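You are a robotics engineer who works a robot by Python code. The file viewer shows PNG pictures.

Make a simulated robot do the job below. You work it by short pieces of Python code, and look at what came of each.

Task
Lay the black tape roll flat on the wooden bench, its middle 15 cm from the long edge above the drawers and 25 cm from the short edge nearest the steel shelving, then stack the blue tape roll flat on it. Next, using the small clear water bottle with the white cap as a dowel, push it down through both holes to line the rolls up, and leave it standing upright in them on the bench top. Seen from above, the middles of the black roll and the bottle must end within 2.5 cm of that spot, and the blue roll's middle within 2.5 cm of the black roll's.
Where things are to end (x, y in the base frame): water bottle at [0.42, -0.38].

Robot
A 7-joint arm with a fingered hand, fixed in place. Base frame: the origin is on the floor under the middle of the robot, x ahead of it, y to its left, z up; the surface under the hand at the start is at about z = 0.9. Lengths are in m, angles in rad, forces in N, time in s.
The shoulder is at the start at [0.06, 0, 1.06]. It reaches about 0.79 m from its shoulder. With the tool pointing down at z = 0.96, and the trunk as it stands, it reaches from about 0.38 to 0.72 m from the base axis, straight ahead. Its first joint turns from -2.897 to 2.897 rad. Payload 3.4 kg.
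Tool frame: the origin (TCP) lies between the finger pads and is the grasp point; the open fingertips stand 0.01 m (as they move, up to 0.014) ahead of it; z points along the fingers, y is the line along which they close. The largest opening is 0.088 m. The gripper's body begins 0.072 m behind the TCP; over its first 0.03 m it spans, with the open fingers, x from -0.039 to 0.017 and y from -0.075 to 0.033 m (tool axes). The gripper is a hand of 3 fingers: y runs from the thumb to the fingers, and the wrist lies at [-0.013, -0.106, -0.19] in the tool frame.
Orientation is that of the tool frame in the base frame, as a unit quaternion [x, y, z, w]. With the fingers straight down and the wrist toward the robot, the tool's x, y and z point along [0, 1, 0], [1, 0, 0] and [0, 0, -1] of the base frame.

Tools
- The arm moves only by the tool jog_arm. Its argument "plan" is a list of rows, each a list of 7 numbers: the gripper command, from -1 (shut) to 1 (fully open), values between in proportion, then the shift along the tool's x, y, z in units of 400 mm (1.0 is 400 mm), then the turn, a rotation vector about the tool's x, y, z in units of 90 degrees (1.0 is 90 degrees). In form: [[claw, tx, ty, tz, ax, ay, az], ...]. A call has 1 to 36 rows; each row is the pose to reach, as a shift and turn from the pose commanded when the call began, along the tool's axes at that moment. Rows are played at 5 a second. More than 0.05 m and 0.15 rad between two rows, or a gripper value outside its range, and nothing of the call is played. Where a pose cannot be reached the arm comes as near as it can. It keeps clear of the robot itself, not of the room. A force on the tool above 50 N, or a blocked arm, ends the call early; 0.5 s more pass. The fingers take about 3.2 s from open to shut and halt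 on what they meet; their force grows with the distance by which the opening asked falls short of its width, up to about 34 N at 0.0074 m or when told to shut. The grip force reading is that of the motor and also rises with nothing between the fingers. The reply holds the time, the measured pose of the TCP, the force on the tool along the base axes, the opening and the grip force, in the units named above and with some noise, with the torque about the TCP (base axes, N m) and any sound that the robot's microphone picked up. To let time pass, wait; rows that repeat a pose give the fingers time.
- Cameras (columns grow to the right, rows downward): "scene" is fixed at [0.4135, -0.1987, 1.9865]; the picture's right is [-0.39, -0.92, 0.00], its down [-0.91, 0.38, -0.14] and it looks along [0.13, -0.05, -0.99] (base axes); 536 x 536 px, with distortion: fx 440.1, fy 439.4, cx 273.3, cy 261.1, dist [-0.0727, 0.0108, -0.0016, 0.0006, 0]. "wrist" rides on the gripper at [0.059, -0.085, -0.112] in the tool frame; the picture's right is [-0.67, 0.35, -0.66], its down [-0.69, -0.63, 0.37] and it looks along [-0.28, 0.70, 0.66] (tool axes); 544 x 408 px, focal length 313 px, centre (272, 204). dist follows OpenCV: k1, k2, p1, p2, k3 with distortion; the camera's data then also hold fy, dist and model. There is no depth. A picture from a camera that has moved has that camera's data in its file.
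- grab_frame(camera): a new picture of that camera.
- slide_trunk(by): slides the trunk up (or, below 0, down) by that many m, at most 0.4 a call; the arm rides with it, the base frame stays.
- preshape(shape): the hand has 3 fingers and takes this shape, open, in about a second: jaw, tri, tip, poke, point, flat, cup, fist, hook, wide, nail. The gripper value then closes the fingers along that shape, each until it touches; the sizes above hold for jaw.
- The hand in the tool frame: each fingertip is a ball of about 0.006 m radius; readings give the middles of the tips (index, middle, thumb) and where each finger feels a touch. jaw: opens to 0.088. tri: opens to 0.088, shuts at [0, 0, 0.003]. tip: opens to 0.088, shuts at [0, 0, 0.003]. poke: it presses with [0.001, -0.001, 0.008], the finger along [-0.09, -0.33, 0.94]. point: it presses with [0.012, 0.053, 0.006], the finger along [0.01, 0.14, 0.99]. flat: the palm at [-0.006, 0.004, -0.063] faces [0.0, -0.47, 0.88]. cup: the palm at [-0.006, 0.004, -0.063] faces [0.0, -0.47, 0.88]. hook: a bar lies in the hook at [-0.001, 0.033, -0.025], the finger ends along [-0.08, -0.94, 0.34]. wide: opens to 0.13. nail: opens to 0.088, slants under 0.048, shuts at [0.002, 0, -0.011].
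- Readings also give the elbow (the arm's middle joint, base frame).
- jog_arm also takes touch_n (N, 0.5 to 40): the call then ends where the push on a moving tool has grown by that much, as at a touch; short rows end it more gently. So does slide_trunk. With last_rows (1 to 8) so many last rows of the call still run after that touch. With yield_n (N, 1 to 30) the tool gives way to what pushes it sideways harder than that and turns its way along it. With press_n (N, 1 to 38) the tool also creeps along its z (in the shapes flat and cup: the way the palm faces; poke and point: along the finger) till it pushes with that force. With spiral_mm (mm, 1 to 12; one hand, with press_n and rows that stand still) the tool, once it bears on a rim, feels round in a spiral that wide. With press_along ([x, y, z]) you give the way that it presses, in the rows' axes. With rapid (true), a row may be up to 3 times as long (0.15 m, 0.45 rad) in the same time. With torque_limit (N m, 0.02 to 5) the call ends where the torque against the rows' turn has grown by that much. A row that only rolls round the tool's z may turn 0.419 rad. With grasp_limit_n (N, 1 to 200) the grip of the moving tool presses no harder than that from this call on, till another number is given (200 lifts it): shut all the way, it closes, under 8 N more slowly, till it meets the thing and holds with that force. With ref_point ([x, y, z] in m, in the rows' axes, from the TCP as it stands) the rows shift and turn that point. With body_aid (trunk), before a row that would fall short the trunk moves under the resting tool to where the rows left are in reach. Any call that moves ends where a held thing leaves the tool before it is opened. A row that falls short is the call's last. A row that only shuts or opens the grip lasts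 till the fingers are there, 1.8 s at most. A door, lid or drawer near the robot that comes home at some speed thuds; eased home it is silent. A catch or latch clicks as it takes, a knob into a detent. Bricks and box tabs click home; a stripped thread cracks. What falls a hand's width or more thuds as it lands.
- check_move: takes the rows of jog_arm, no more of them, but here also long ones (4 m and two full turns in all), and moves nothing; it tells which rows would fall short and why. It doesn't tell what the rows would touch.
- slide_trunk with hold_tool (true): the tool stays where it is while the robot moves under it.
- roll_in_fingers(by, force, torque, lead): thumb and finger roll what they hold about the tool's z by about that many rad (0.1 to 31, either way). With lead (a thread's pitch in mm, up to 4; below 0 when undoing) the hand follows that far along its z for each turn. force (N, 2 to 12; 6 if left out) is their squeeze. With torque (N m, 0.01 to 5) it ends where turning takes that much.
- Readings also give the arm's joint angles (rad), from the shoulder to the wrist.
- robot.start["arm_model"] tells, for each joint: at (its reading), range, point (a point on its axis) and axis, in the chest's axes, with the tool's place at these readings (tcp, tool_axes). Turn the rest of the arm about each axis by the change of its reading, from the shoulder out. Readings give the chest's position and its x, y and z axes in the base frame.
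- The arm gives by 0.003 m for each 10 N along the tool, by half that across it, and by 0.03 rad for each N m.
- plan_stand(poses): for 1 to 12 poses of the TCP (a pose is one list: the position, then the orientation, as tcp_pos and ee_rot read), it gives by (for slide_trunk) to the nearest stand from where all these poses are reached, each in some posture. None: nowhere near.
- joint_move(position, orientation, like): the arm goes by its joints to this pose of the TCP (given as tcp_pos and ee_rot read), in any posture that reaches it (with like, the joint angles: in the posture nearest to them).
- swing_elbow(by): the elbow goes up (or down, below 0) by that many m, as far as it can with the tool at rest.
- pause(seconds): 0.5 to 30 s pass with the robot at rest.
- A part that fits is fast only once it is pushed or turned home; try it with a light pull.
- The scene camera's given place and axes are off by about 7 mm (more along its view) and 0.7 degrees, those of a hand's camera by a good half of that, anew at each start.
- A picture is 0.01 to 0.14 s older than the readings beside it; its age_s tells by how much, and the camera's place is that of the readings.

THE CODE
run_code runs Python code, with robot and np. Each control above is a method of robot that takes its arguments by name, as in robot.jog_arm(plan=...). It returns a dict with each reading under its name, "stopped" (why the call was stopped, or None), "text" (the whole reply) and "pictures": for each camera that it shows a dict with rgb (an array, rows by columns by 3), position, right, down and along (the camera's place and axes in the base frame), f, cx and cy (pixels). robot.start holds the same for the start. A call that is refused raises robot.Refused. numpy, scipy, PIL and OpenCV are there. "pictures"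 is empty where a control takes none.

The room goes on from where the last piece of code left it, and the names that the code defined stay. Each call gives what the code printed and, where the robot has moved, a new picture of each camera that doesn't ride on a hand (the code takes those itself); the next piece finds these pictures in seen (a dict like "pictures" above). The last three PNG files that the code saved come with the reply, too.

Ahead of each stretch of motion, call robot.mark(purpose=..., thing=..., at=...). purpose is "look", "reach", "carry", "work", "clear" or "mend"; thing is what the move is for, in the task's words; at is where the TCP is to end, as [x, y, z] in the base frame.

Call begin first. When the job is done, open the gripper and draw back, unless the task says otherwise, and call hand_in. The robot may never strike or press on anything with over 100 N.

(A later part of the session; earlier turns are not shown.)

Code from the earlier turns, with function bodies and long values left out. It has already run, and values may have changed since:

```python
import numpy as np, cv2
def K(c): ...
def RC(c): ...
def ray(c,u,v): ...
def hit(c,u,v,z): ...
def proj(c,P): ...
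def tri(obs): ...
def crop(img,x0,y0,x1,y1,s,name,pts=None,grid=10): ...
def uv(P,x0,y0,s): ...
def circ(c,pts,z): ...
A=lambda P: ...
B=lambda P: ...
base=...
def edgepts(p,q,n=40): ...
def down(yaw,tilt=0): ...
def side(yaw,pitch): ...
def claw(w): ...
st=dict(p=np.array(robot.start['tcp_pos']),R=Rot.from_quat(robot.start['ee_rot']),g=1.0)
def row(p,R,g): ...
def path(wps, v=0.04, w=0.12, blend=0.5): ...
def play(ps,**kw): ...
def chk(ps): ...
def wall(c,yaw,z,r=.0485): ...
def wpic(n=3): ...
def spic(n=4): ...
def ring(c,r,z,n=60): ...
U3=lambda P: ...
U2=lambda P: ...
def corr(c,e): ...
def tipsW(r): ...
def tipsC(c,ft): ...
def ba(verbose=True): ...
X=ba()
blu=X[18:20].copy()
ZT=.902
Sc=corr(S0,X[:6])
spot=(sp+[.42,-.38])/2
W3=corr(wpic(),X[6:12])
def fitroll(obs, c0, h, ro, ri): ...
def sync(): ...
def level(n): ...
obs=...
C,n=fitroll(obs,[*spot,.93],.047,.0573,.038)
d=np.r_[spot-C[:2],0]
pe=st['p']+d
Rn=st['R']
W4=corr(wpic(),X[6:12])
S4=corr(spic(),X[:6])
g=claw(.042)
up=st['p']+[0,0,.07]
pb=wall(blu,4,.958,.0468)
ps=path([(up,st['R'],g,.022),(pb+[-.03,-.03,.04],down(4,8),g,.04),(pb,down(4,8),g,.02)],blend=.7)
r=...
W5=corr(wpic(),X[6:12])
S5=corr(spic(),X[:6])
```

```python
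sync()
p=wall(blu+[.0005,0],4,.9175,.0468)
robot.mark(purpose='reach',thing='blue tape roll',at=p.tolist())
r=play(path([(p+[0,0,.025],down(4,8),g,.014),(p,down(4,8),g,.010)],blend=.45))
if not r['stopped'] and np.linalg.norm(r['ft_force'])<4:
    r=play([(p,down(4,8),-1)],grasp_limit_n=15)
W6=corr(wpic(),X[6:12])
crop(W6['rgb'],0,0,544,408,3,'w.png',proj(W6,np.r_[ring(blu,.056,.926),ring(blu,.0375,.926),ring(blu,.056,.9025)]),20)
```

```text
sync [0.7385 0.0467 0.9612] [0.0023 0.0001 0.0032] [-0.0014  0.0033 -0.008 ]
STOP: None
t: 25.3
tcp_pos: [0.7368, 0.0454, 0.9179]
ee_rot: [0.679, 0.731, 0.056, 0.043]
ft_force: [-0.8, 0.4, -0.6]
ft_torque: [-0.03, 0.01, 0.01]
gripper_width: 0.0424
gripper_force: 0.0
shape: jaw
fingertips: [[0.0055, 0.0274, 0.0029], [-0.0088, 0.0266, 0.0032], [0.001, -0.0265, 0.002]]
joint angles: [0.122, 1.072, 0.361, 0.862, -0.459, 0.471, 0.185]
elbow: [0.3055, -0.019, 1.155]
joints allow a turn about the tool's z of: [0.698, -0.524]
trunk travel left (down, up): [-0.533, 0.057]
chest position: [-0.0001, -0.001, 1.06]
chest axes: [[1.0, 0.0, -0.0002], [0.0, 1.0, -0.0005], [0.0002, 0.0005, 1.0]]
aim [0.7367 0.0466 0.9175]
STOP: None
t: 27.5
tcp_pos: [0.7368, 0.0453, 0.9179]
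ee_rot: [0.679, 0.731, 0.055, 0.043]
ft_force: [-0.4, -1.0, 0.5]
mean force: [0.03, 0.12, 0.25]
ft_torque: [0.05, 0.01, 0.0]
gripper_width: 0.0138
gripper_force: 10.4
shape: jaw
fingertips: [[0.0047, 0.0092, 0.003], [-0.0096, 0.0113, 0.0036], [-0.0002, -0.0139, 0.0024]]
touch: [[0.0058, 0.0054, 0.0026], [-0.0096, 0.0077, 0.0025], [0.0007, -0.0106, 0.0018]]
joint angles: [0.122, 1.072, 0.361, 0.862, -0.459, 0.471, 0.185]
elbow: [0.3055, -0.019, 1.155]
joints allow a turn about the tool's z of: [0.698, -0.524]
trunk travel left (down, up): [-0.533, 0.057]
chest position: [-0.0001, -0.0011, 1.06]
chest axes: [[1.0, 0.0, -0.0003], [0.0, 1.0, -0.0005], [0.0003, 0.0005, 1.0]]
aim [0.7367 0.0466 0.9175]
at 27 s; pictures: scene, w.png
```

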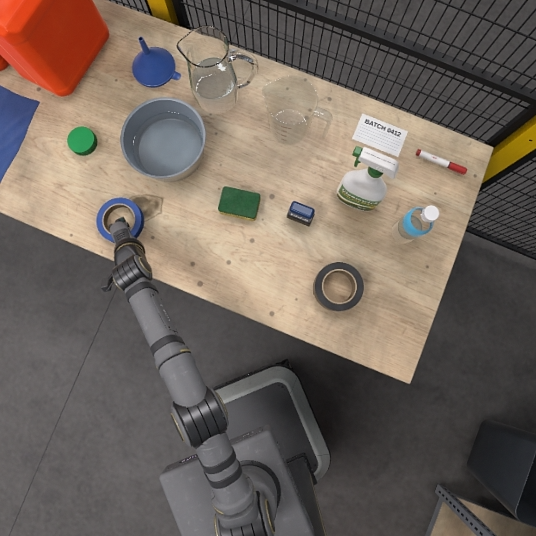

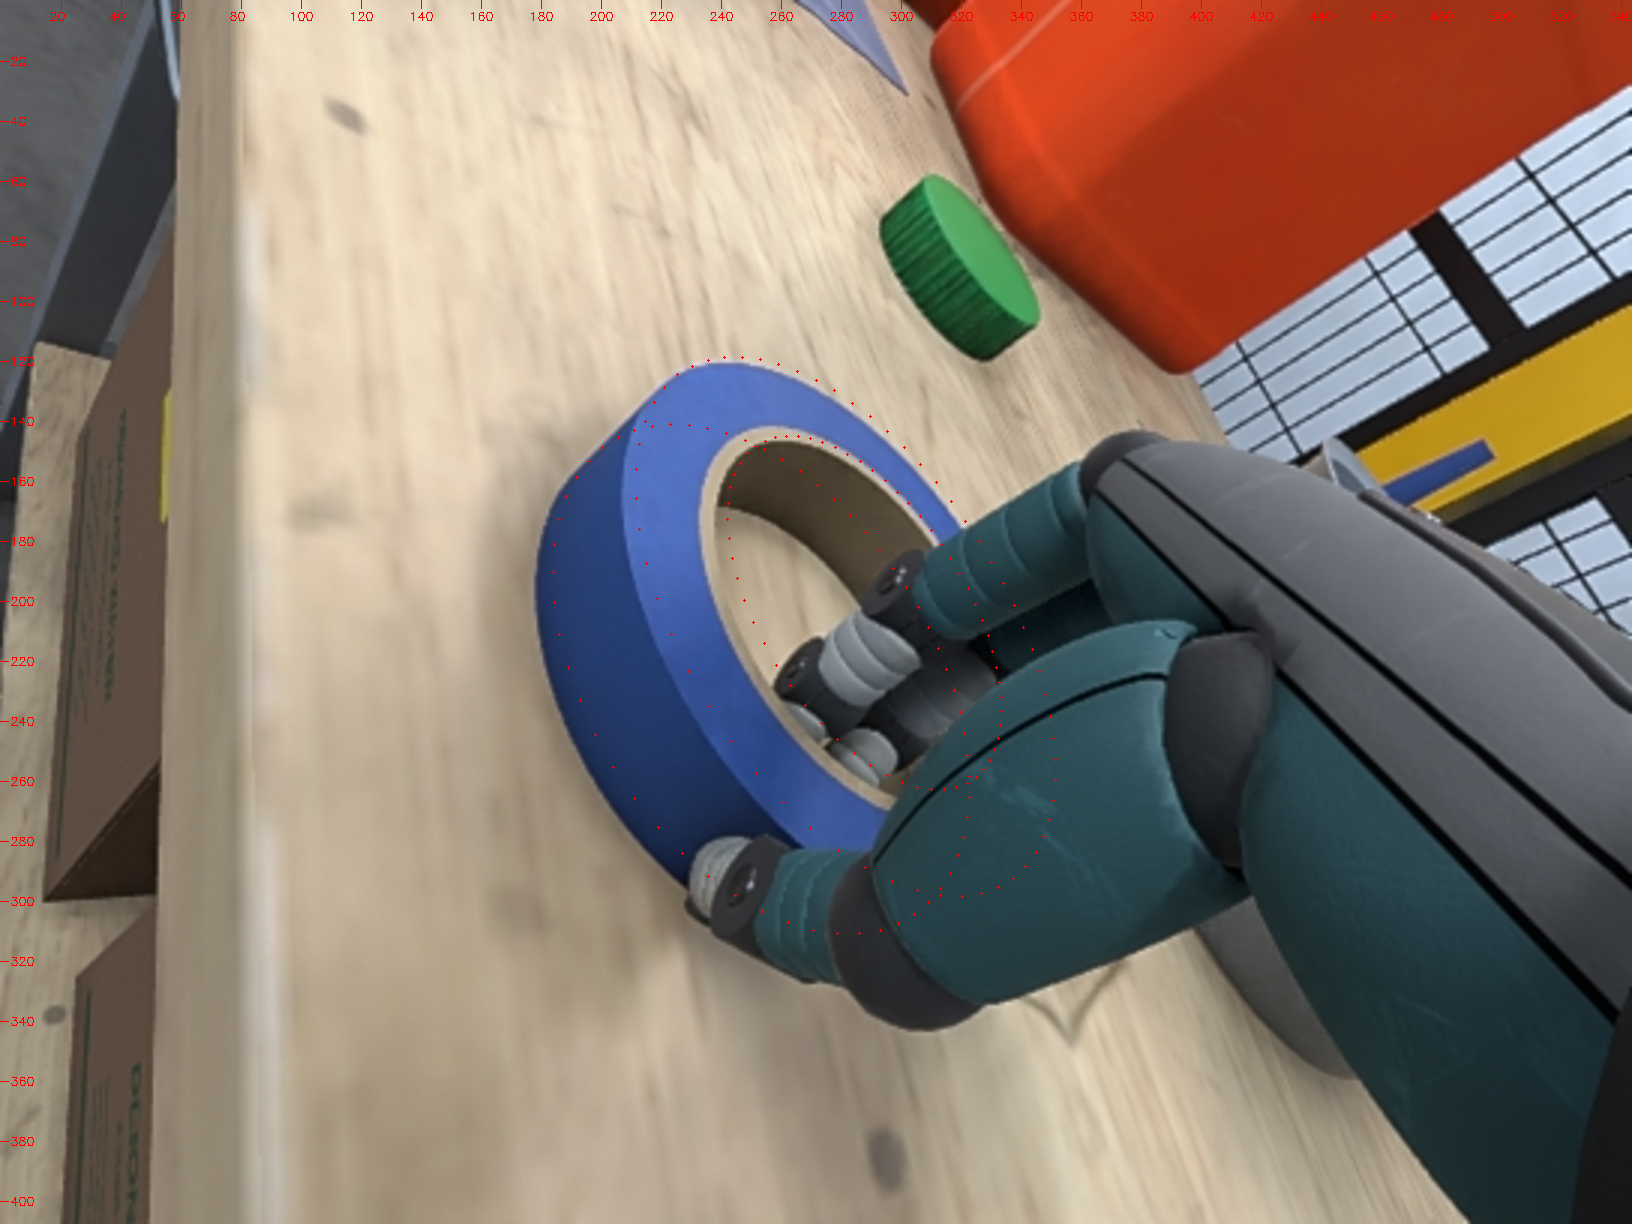

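```python
blkn=circ(S5,uv([(251,412),(494,170),(739,412),(494,661)],290,245,10),.949)[:2];print('black',blkn)
print('bowl',circ(Sc,U3([(362,420),(490,293),(617,410),(485,538)]),1.0))
pe=wall(blkn,-40,.9645,.0455)
robot.mark(purpose='carry',thing='blue tape roll',at=pe.tolist())
ps=path([(st['p']+[-.003,0,.035],down(4,8),-1,.014),(st['p']+[-.045,-.025,.09],down(1,8),-1,.025)],blend=.7)
r=play(ps)
W7=corr(wpic(),X[6:12])
crop(W7['rgb'],0,0,544,408,3,'w.png',proj(W6,np.r_[ring(blu,.056,.926),ring(blu,.0375,.926),ring(blu,.056,.9025)]),20)
```

```text
black [ 0.4227 -0.3797]
bowl [ 0.8985 -0.1294  0.1007]
STOP: None
t: 29.5
tcp_pos: [0.6911, 0.0201, 1.0084]
ee_rot: [0.696, 0.715, 0.055, 0.048]
ft_force: [0.6, -0.2, -0.8]
ft_torque: [0.01, 0.06, 0.0]
gripper_width: 0.0121
gripper_force: 14.1
shape: jaw
fingertips: [[0.0055, 0.0095, 0.0041], [-0.0097, 0.0118, 0.0025], [-0.0002, -0.0129, 0.0019]]
touch: [[0.0054, 0.0066, 0.0033], [-0.0096, 0.009, 0.0022], [0.0, -0.0108, 0.0028]]
joint angles: [0.26, 0.731, 0.438, 1.173, -0.478, 0.52, 0.255]
elbow: [0.2549, -0.0415, 1.2323]
joints allow a turn about the tool's z of: [1.047, -0.873]
trunk travel left (down, up): [-0.533, 0.057]
chest position: [-0.0002, -0.0011, 1.0601]
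chest axes: [[1.0, 0.0, -0.0002], [0.0, 1.0, -0.0005], [0.0002, 0.0005, 1.0]]
aim [0.6917 0.0216 1.0075]
at 30 s; pictures: scene, w.png
```

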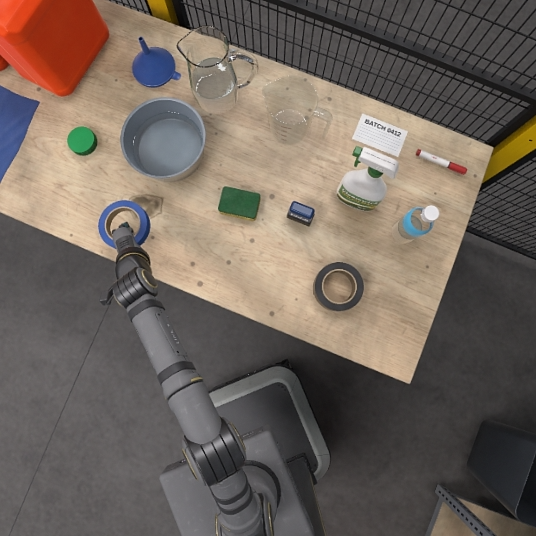

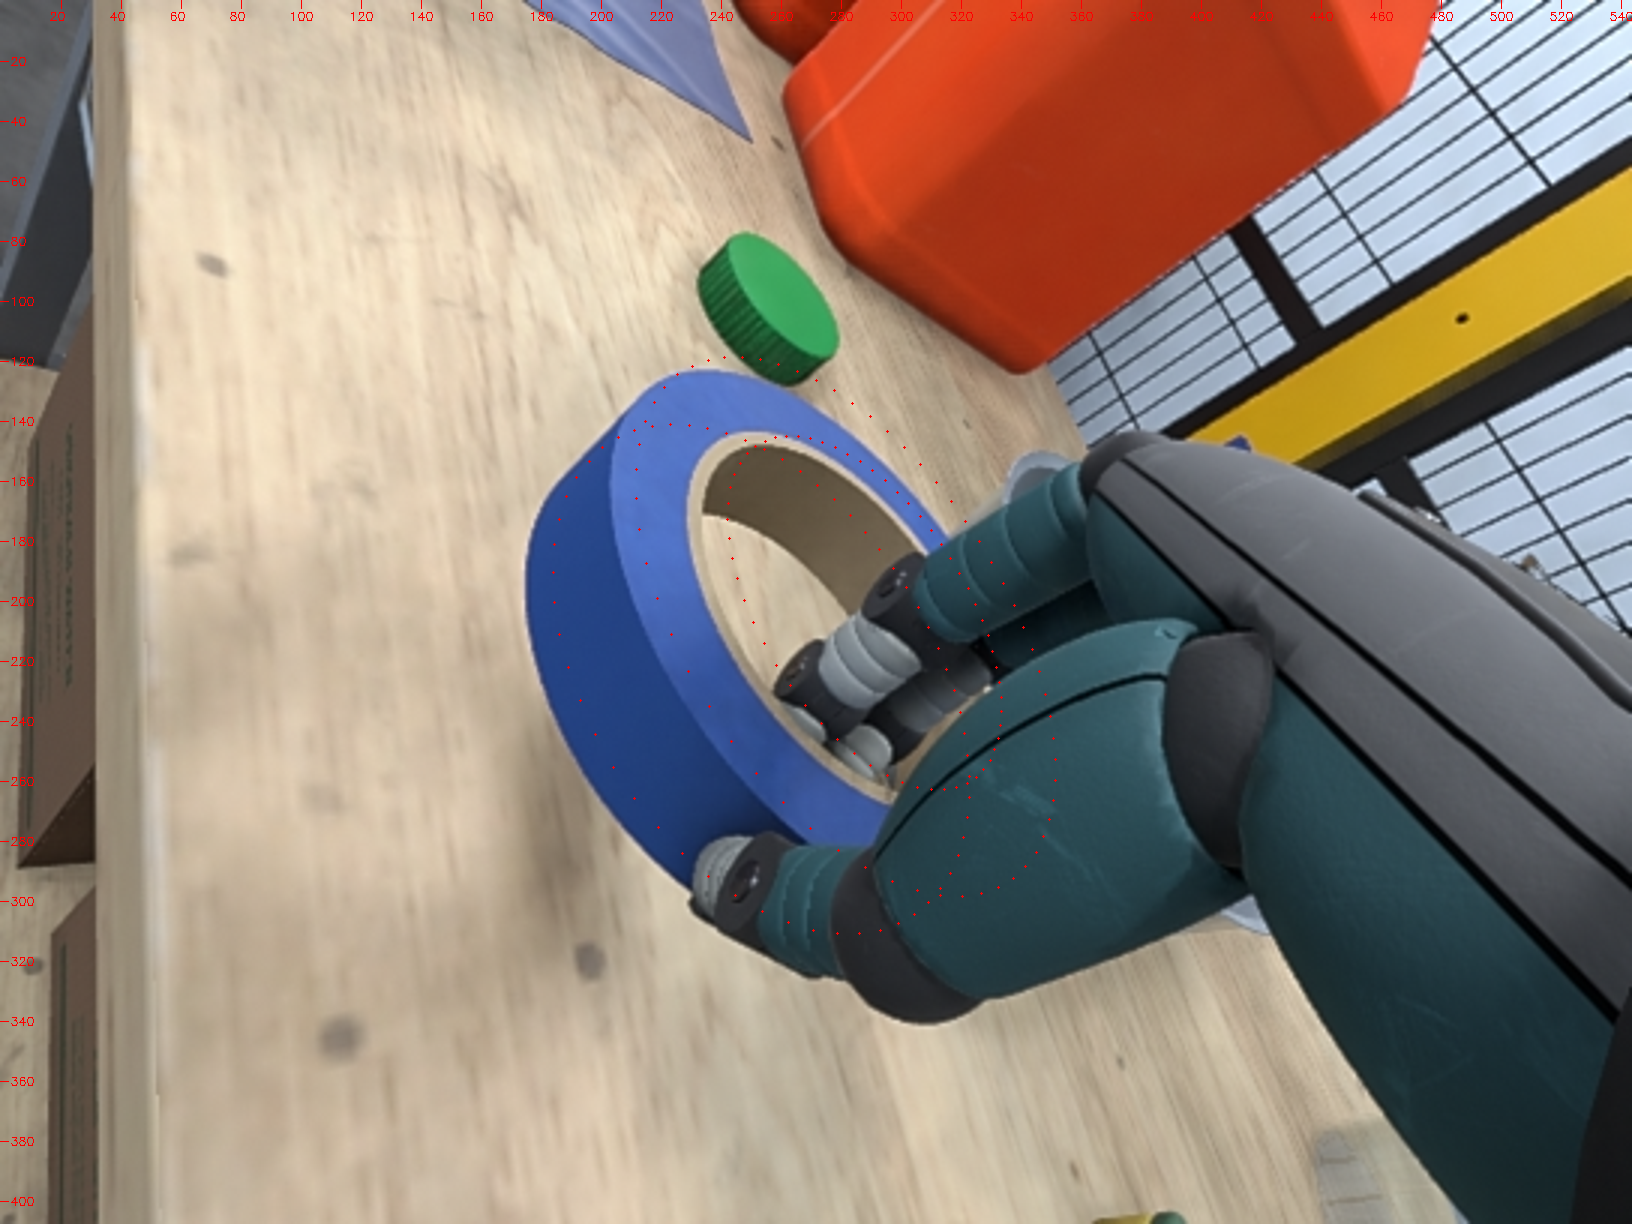

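```python
obs=[(W7,'o',1,U3([(705,370),(611,490),(640,630),(720,762),(790,828),(810,408),(900,490)])),(W7,'i',1,U3([(760,444),(702,520),(730,630),(850,482),(900,537)])),(W7,'o',0,U3([(526,590),(560,720),(650,855)])),(W7,'i',0,U3([(705,513),(780,545),(840,608)]))]
C,n=fitroll(obs,[.735,.02,1.0],.0235,.056,.0375);print(C,n,np.degrees(np.arccos(n[2])))
sync()
Cb=st['R'].inv().apply(C-st['p']);nb=st['R'].inv().apply(n);print(Cb,nb)
Rn=down(-40,8);Rn=level(Rn.apply(nb))*Rn
pe=np.r_[blkn,.949+.0118]-Rn.apply(Cb);print(pe,(Rn*down(-40,8).inv()).as_rotvec())
ps=path([(pe+[0,0,.055],Rn,-1,.033),(pe+[0,0,.02],Rn,-1,.014)],blend=.9)
chk(ps)
robot.mark(purpose='carry',thing='blue tape roll',at=pe.tolist())
if np.degrees(np.arccos(n[2]))<7: r=play(ps)
W8=corr(wpic(),X[6:12]);S8=corr(spic(),X[:6])
crop(W8['rgb'],0,0,544,408,3,'w.png',proj(W8,np.r_[ring(blkn,.056,.9925),ring(blkn,.0375,.9925),ring(blkn,.0573,.949)]),20)
crop(S8['rgb'],290,245,390,335,10,'a.png',proj(S8,np.r_[ring(blkn,.056,.9925),ring(blkn,.003,.9925)]))
```

```text
rms mm 0.5882145165730803
[0.7353 0.0233 1.0037] [0.0454 0.0062 0.9989] 2.627028924361208
sync [0.6906 0.0196 1.0096] [-0.0011 -0.002   0.0021] [ 0.0026 -0.0043  0.0058]
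[0.0027 0.0435 0.0123] [ 0.0076  0.1885 -0.9821]
[ 0.3864 -0.3529  0.9646] [-0.0263 -0.0431  0.    ]
every row is in reach
fingertips at the last pose, as now bent (base frame): [[0.398, -0.356, 0.978], [0.391, -0.368, 0.979], [0.377, -0.346, 0.975]]
STOP: None
t: 34.9
tcp_pos: [0.3876, -0.3548, 0.9797]
ee_rot: [0.903, 0.42, 0.044, 0.081]
ft_force: [1.1, -0.4, -1.0]
ft_torque: [0.04, 0.06, 0.01]
gripper_width: 0.0119
gripper_force: 15.4
shape: jaw
fingertips: [[0.0037, 0.0086, 0.0041], [-0.0104, 0.0113, 0.0029], [0.0002, -0.0141, 0.0026]]
touch: [[0.0054, 0.0056, 0.0028], [-0.0114, 0.0081, 0.0018], [-0.0001, -0.0095, 0.0031]]
joint angles: [1.518, 0.227, 0.651, 2.042, 0.412, 0.117, -0.627]
elbow: [0.0863, -0.0869, 1.3064]
joints allow a turn about the tool's z of: [0.0, -2.967]
trunk travel left (down, up): [-0.533, 0.057]
chest position: [-0.0008, -0.0002, 1.0595]
chest axes: [[1.0, 0.0, 0.0005], [0.0, 1.0, 0.0], [-0.0005, 0.0, 1.0]]
aim [ 0.3864 -0.3529  0.9846]
at 35 s; pictures: scene, w.png, a.png
```

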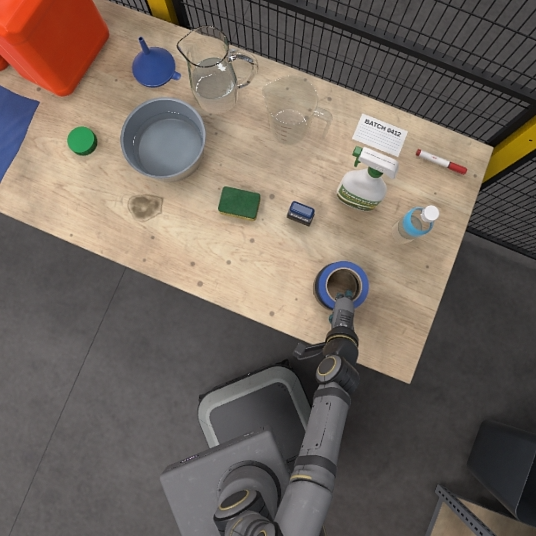

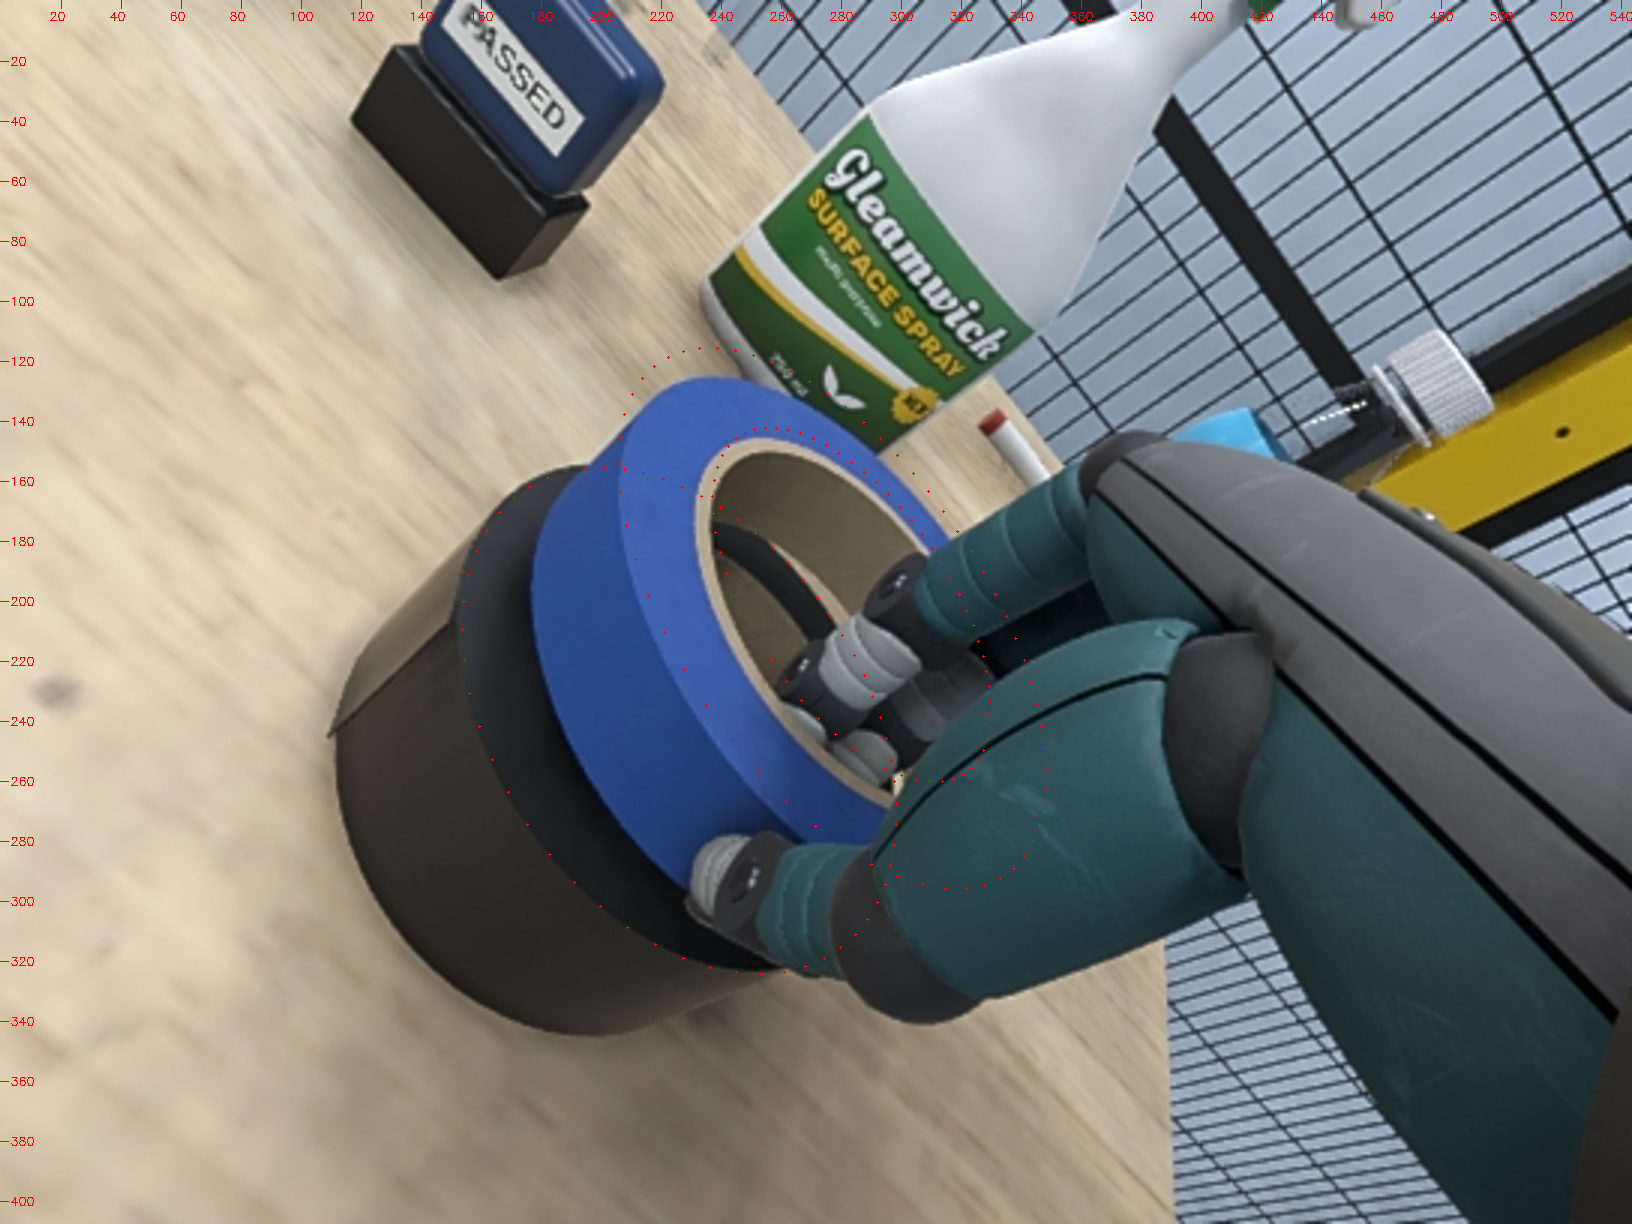

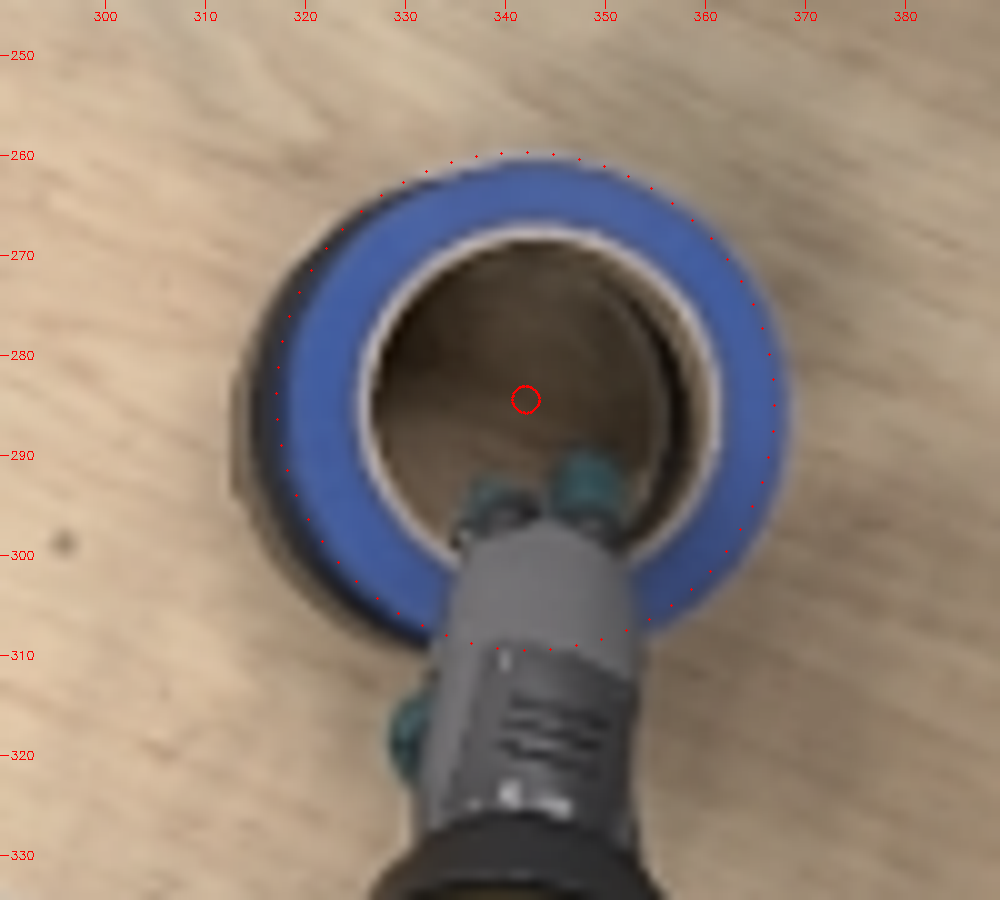

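```python
obs=[(W8,'o',1,U3([(712,377),(618,490),(645,620),(720,752),(795,828),(820,415),(905,497)])),(W8,'i',1,U3([(768,451),(710,520),(738,635),(855,487),(905,540)])),(W8,'o',0,U3([(532,590),(567,725),(655,855)])),
 (S8,'o',1,uv([(288,407),(538,159),(792,407),(690,205),(690,608),(370,222)],290,245,10))]
C,n=fitroll(obs,[*blkn,.975],.0235,.056,.0375);print(C,n,np.degrees(np.arccos(n[2])))
sync()
d=np.r_[blkn,.949+.0118]-C;print(d);pe=st['p']+d
robot.mark(purpose='carry',thing='blue tape roll',at=pe.tolist())
r=play(path([(pe+[0,0,.007],st['R'],-1,.005),(pe+[0,0,-.002],st['R'],-1,.004)],blend=.4),touch_n=4)
W9=corr(wpic(),X[6:12]);S9=corr(spic(),X[:6])
crop(W9['rgb'],0,0,544,408,3,'w.png',proj(W9,np.r_[ring(blkn,.056,.9725),ring(blkn,.0375,.9725),ring(blkn,.0573,.949)]),20)
crop(S9['rgb'],290,245,390,335,10,'a.png',proj(S9,np.r_[ring(blkn,.056,.9725),ring(blkn,.003,.9725)]))
```

```text
rms mm 0.8549532909684916
[ 0.4208 -0.3829  0.9761] [ 0.01   -0.0018  0.9999] 0.5842577555878624
sync [ 0.3859 -0.3541  0.9801] [-0.0005 -0.0013 -0.0045] [ 0.0046  0.0055 -0.0034]
[ 0.0019  0.0031 -0.0153]
STOP: None
t: 36.5
tcp_pos: [0.3898, -0.3517, 0.9643]
ee_rot: [0.903, 0.42, 0.044, 0.081]
ft_force: [0.6, 0.0, 2.5]
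ft_torque: [0.04, -0.01, -0.04]
gripper_width: 0.0119
gripper_force: 14.8
shape: jaw
fingertips: [[0.0037, 0.0086, 0.0041], [-0.0104, 0.0113, 0.0029], [-0.0015, -0.014, 0.0032]]
touch: [[0.0049, 0.0065, 0.0033], [-0.0112, 0.0086, 0.0023], [0.0, -0.0102, 0.0033]]
joint angles: [1.511, 0.265, 0.658, 2.063, 0.407, 0.059, -0.634]
elbow: [0.0855, -0.0939, 1.3039]
joints allow a turn about the tool's z of: [0.0, -3.142]
trunk travel left (down, up): [-0.533, 0.057]
chest position: [-0.001, -0.0001, 1.0596]
chest axes: [[1.0, 0.0, 0.0006], [0.0, 1.0, -0.0001], [-0.0006, 0.0001, 1.0]]
aim [ 0.3878 -0.351   0.9628]
at 36 s; pictures: scene, w.png, a.png
```

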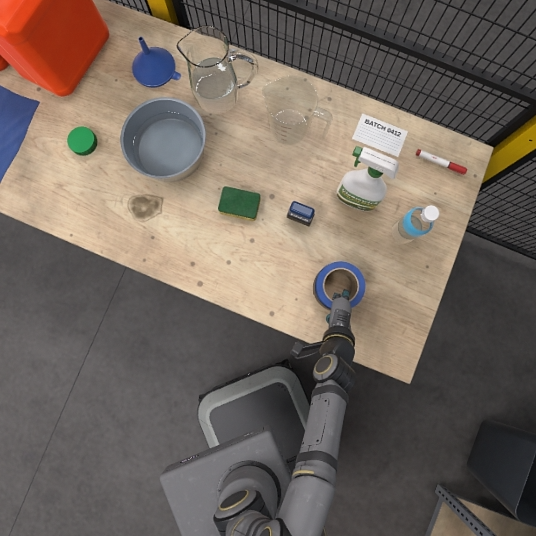

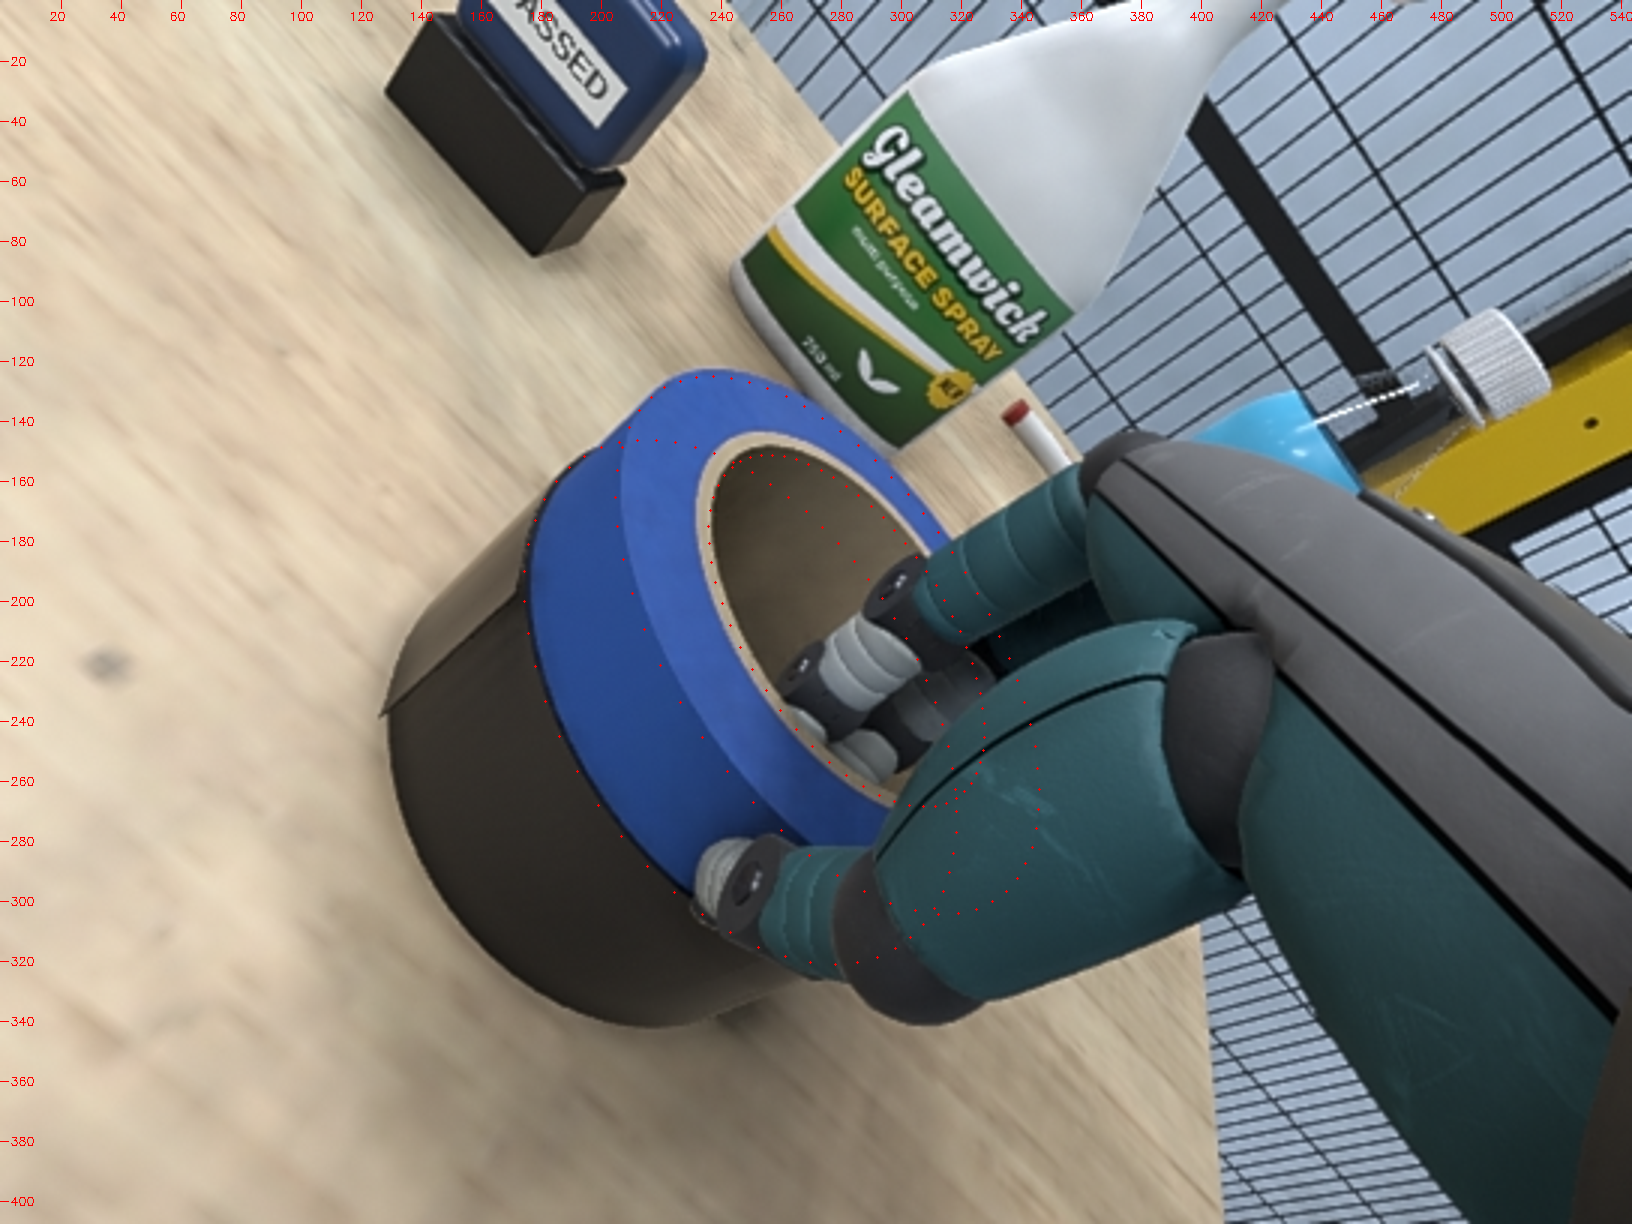

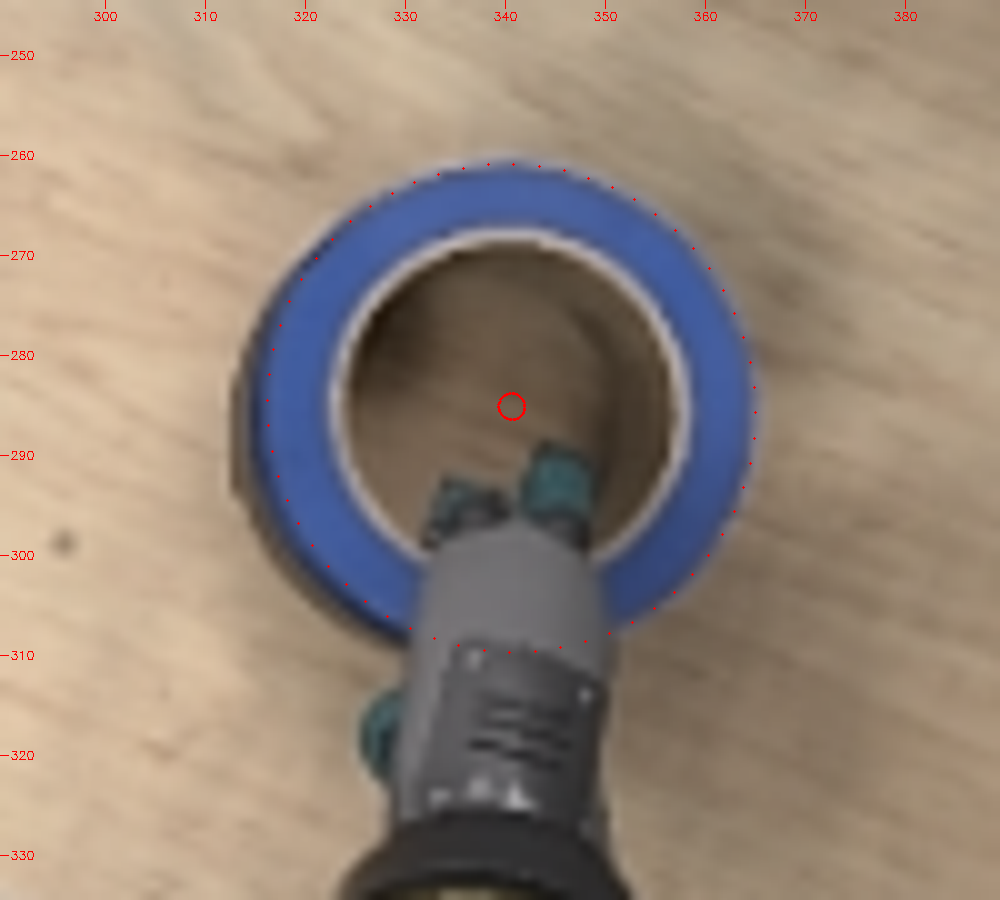

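```python
capT,e=tri([(Sc,*B([(726,320)])[0]),(W9,*U3([(1522,346)])[0]),(W8,*U3([(1466,367)])[0])]);print(capT,e)
bot=capT[:2].copy()
def sil(c,u,v,ctr):
    d=ray(c,u,v);o=c['position'];t=((ctr-o[:2])@d[:2])/(d[:2]@d[:2]);P=o+t*d;q=P[:2]-ctr
    return round(float((d[0]*q[1]-d[1]*q[0])/np.linalg.norm(d[:2])),4),round(P[2]-ZT,4)
for c,P in ((W9,U3([(1297,391),(1245,405),(1195,438),(1493,309),(1551,384),(1443,345),(1428,348),(1484,427)])),(W3,U3([(1490,314),(1572,462),(1345,372),(1430,325),(1540,495),(1460,528)])),(W4,U2([(948,211),(1021,289),(867,260),(915,220),(1000,315),(955,340)]))):
    print([sil(c,u,v,bot) for u,v in P])
print('base',circ(Sc,base,ZT))
print('spray label tr',tri([(W9,*U3([(1075,313)])[0]),(W3,*U3([(1237,215)])[0]),(Sc,*U3([(1146,600)])[0])]))
for z in (.902,1.0):print([hit(Sc,*U3([q])[0],z) for q in ((1160,575),(1010,570),(1125,628))])
for z in (1.12,1.15):print([hit(Sc,*U3([q])[0],z) for q in ((1195,490),(1185,535),(1062,450))])
print('stamp',tri([(W9,*U3([(535,256)])[0]),(Sc,*U3([(930,680)])[0])]))
```

```text
[ 0.4873 -0.5886  1.1037] [array([-0.4, -0.3]), array([0.8, 0.2]), array([-0. ,  0.6])]
[(0.0257, np.float64(0.1436)), (0.0312, np.float64(0.1278)), (0.0308, np.float64(0.1082)), (0.015, np.float64(0.2007)), (-0.014, np.float64(0.2016)), (0.0134, np.float64(0.1849)), (0.0151, np.float64(0.1812)), (-0.0158, np.float64(0.1814))]
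[(0.0274, np.float64(0.1442)), (-0.0231, np.float64(0.1446)), (0.032, np.float64(0.1038)), (0.0328, np.float64(0.13)), (-0.0288, np.float64(0.1341)), (-0.0294, np.float64(0.112))]
[(0.0256, np.float64(0.144)), (-0.0243, np.float64(0.1445)), (0.0305, np.float64(0.1041)), (0.0318, np.float64(0.1315)), (-0.0292, np.float64(0.1314)), (-0.0278, np.float64(0.1103))]
base [ 0.4843 -0.5896  0.0302]
spray label tr (array([ 0.5668, -0.5396,  1.0015]), [array([ 0.3, -0.4]), array([0.1, 1.1]), array([-0.3, -0.2])])
[array([ 0.5972, -0.5948,  0.902 ]), array([ 0.6491, -0.4789,  0.902 ]), array([ 0.5666, -0.5482,  0.902 ])]
[array([ 0.5803, -0.5589,  1.    ]), array([ 0.6274, -0.4535,  1.    ]), array([ 0.5525, -0.5166,  1.    ])]
[array([ 0.6049, -0.5623,  1.12  ]), array([ 0.5786, -0.5424,  1.12  ]), array([ 0.6649, -0.4895,  1.12  ])]
[array([ 0.5981, -0.5496,  1.15  ]), array([ 0.5727, -0.5304,  1.15  ]), array([ 0.6561, -0.4794,  1.15  ])]
stamp (array([ 0.5878, -0.3786,  0.904 ]), [array([0.6, 0.4]), array([-0.2, -0. ])])
at 36 s; pictures: none, as the robot has not moved
```

```python
bot=np.array([.4868,-.5888]);Rg=side(-30,30);pg=np.r_[bot,ZT+.115];pre=pg-Rg.apply([0,0,.075])
up=st['p']+[0,0,.06]
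g=claw(.042)
g0=st['g'];st['g']=g
ps=path([(up,st['R'],g,.02),(pre-Rg.apply([0,0,.035]),Rg,1,.035),(pre,Rg,1,.018)],w=.125,blend=.7)
st['g']=g0
print(len(ps))
t=robot.check_move(plan=[row(*x) for x in ps+[(pg,Rg,1),(pg+[0,0,.1],Rg,1),(np.r_[blkn,pg[2]+.1],Rg,1),(np.r_[blkn,pg[2]],Rg,1)]])['text'];print(t)
# clearance of hand points
hp=np.array([[.005,.062,.009],[-.02,.062,.009],[0,-.057,.009],[-.039,-.075,-.072],[-.039,.033,-.072],[.059,-.085,-.112]])
for p,R,_ in ps[2::2]:
    Q=R.apply(hp)+p;print(p,'low',Q[:,2].min().round(3),'to bottle',np.linalg.norm(Q[:,:2]-bot,axis=1).min().round(3))
if t.startswith('every'):
    robot.mark(purpose='clear',thing='blue tape roll',at=up.tolist())
    r=play([(st['p'],st['R'],g)])
    if r['gripper_width']>.035:
        robot.mark(purpose='reach',thing='water bottle',at=pg.tolist())
        r=play(ps)
    W10=corr(wpic(),X[6:12]);S10=corr(spic(),X[:6])
    def botpts(b,dz=0): return np.r_[ring(b,.0305,ZT+dz),ring(b,.0305,ZT+.104+dz),ring(b,.025,ZT+.144+dz),ring(b,.0145,ZT+.2015+dz,30)]
    crop(W10['rgb'],0,0,544,408,3,'w.png',proj(W10,botpts(bot)),20)
    crop(S10['rgb'],290,180,460,335,7,'a.png',proj(S10,np.r_[ring(blkn,.056,.9725),ring(blkn,.003,.9725)]))
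```

```text
21
every row is in reach
fingertips at the last pose, as now bent (base frame): [[0.425, -0.389, 1.018], [0.416, -0.388, 1.007], [0.432, -0.367, 1.015]]
[ 0.3878 -0.3511  0.9961] low 0.977 to bottle 0.193
[ 0.3887 -0.3611  1.0239] low 1.003 to bottle 0.183
[ 0.391  -0.3883  1.0324] low 1.009 to bottle 0.157
[ 0.3935 -0.4169  1.0398] low 1.015 to bottle 0.134
[ 0.396  -0.4455  1.0473] low 1.024 to bottle 0.112
[ 0.3985 -0.4738  1.0546] low 1.035 to bottle 0.099
[ 0.4009 -0.5025  1.062 ] low 1.048 to bottle 0.096
[ 0.4042 -0.5306  1.0686] low 1.05 to bottle 0.101
[ 0.4203 -0.5503  1.0613] low 1.039 to bottle 0.09
[ 0.4305 -0.5563  1.0545] low 1.033 to bottle 0.081
STOP: None
t: 38.0
tcp_pos: [0.3899, -0.3505, 0.963]
ee_rot: [0.903, 0.42, 0.044, 0.081]
ft_force: [-0.7, -1.1, 0.3]
mean force: [0.33, -0.2, 0.88]
ft_torque: [0.03, 0.0, -0.01]
gripper_width: 0.0417
gripper_force: 0.0
shape: jaw
fingertips: [[0.0055, 0.0263, 0.0036], [-0.0083, 0.0276, 0.0035], [-0.0003, -0.0278, 0.0024]]
joint angles: [1.511, 0.269, 0.658, 2.065, 0.407, 0.056, -0.635]
elbow: [0.0884, -0.0943, 1.3045]
joints allow a turn about the tool's z of: [0.0, -3.142]
trunk travel left (down, up): [-0.533, 0.057]
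chest position: [-0.0009, -0.0002, 1.0595]
chest axes: [[1.0, 0.0, 0.0006], [0.0, 1.0, 0.0], [-0.0006, 0.0, 1.0]]
aim [ 0.3878 -0.351   0.9628]
STOP: None
t: 42.6
tcp_pos: [0.4354, -0.5538, 1.0535]
ee_rot: [0.837, -0.22, 0.485, 0.127]
ft_force: [0.5, -1.1, 0.7]
ft_torque: [0.0, 0.01, 0.01]
gripper_width: 0.0823
gripper_force: 0.1
shape: jaw
fingertips: [[0.005, 0.0478, 0.0034], [-0.0085, 0.0505, 0.0032], [-0.0002, -0.0515, 0.001]]
joint angles: [1.244, 0.66, 0.438, 1.436, 1.257, -0.433, -0.11]
elbow: [0.1333, -0.1709, 1.2473]
joints allow a turn about the tool's z of: [1.222, -2.618]
trunk travel left (down, up): [-0.533, 0.057]
chest position: [-0.0008, -0.0005, 1.0592]
chest axes: [[1.0, 0.0, 0.0004], [0.0, 1.0, 0.0003], [-0.0004, -0.0003, 1.0]]
aim [ 0.4305 -0.5563  1.0545]
at 43 s; pictures: scene, w.png, a.png
```

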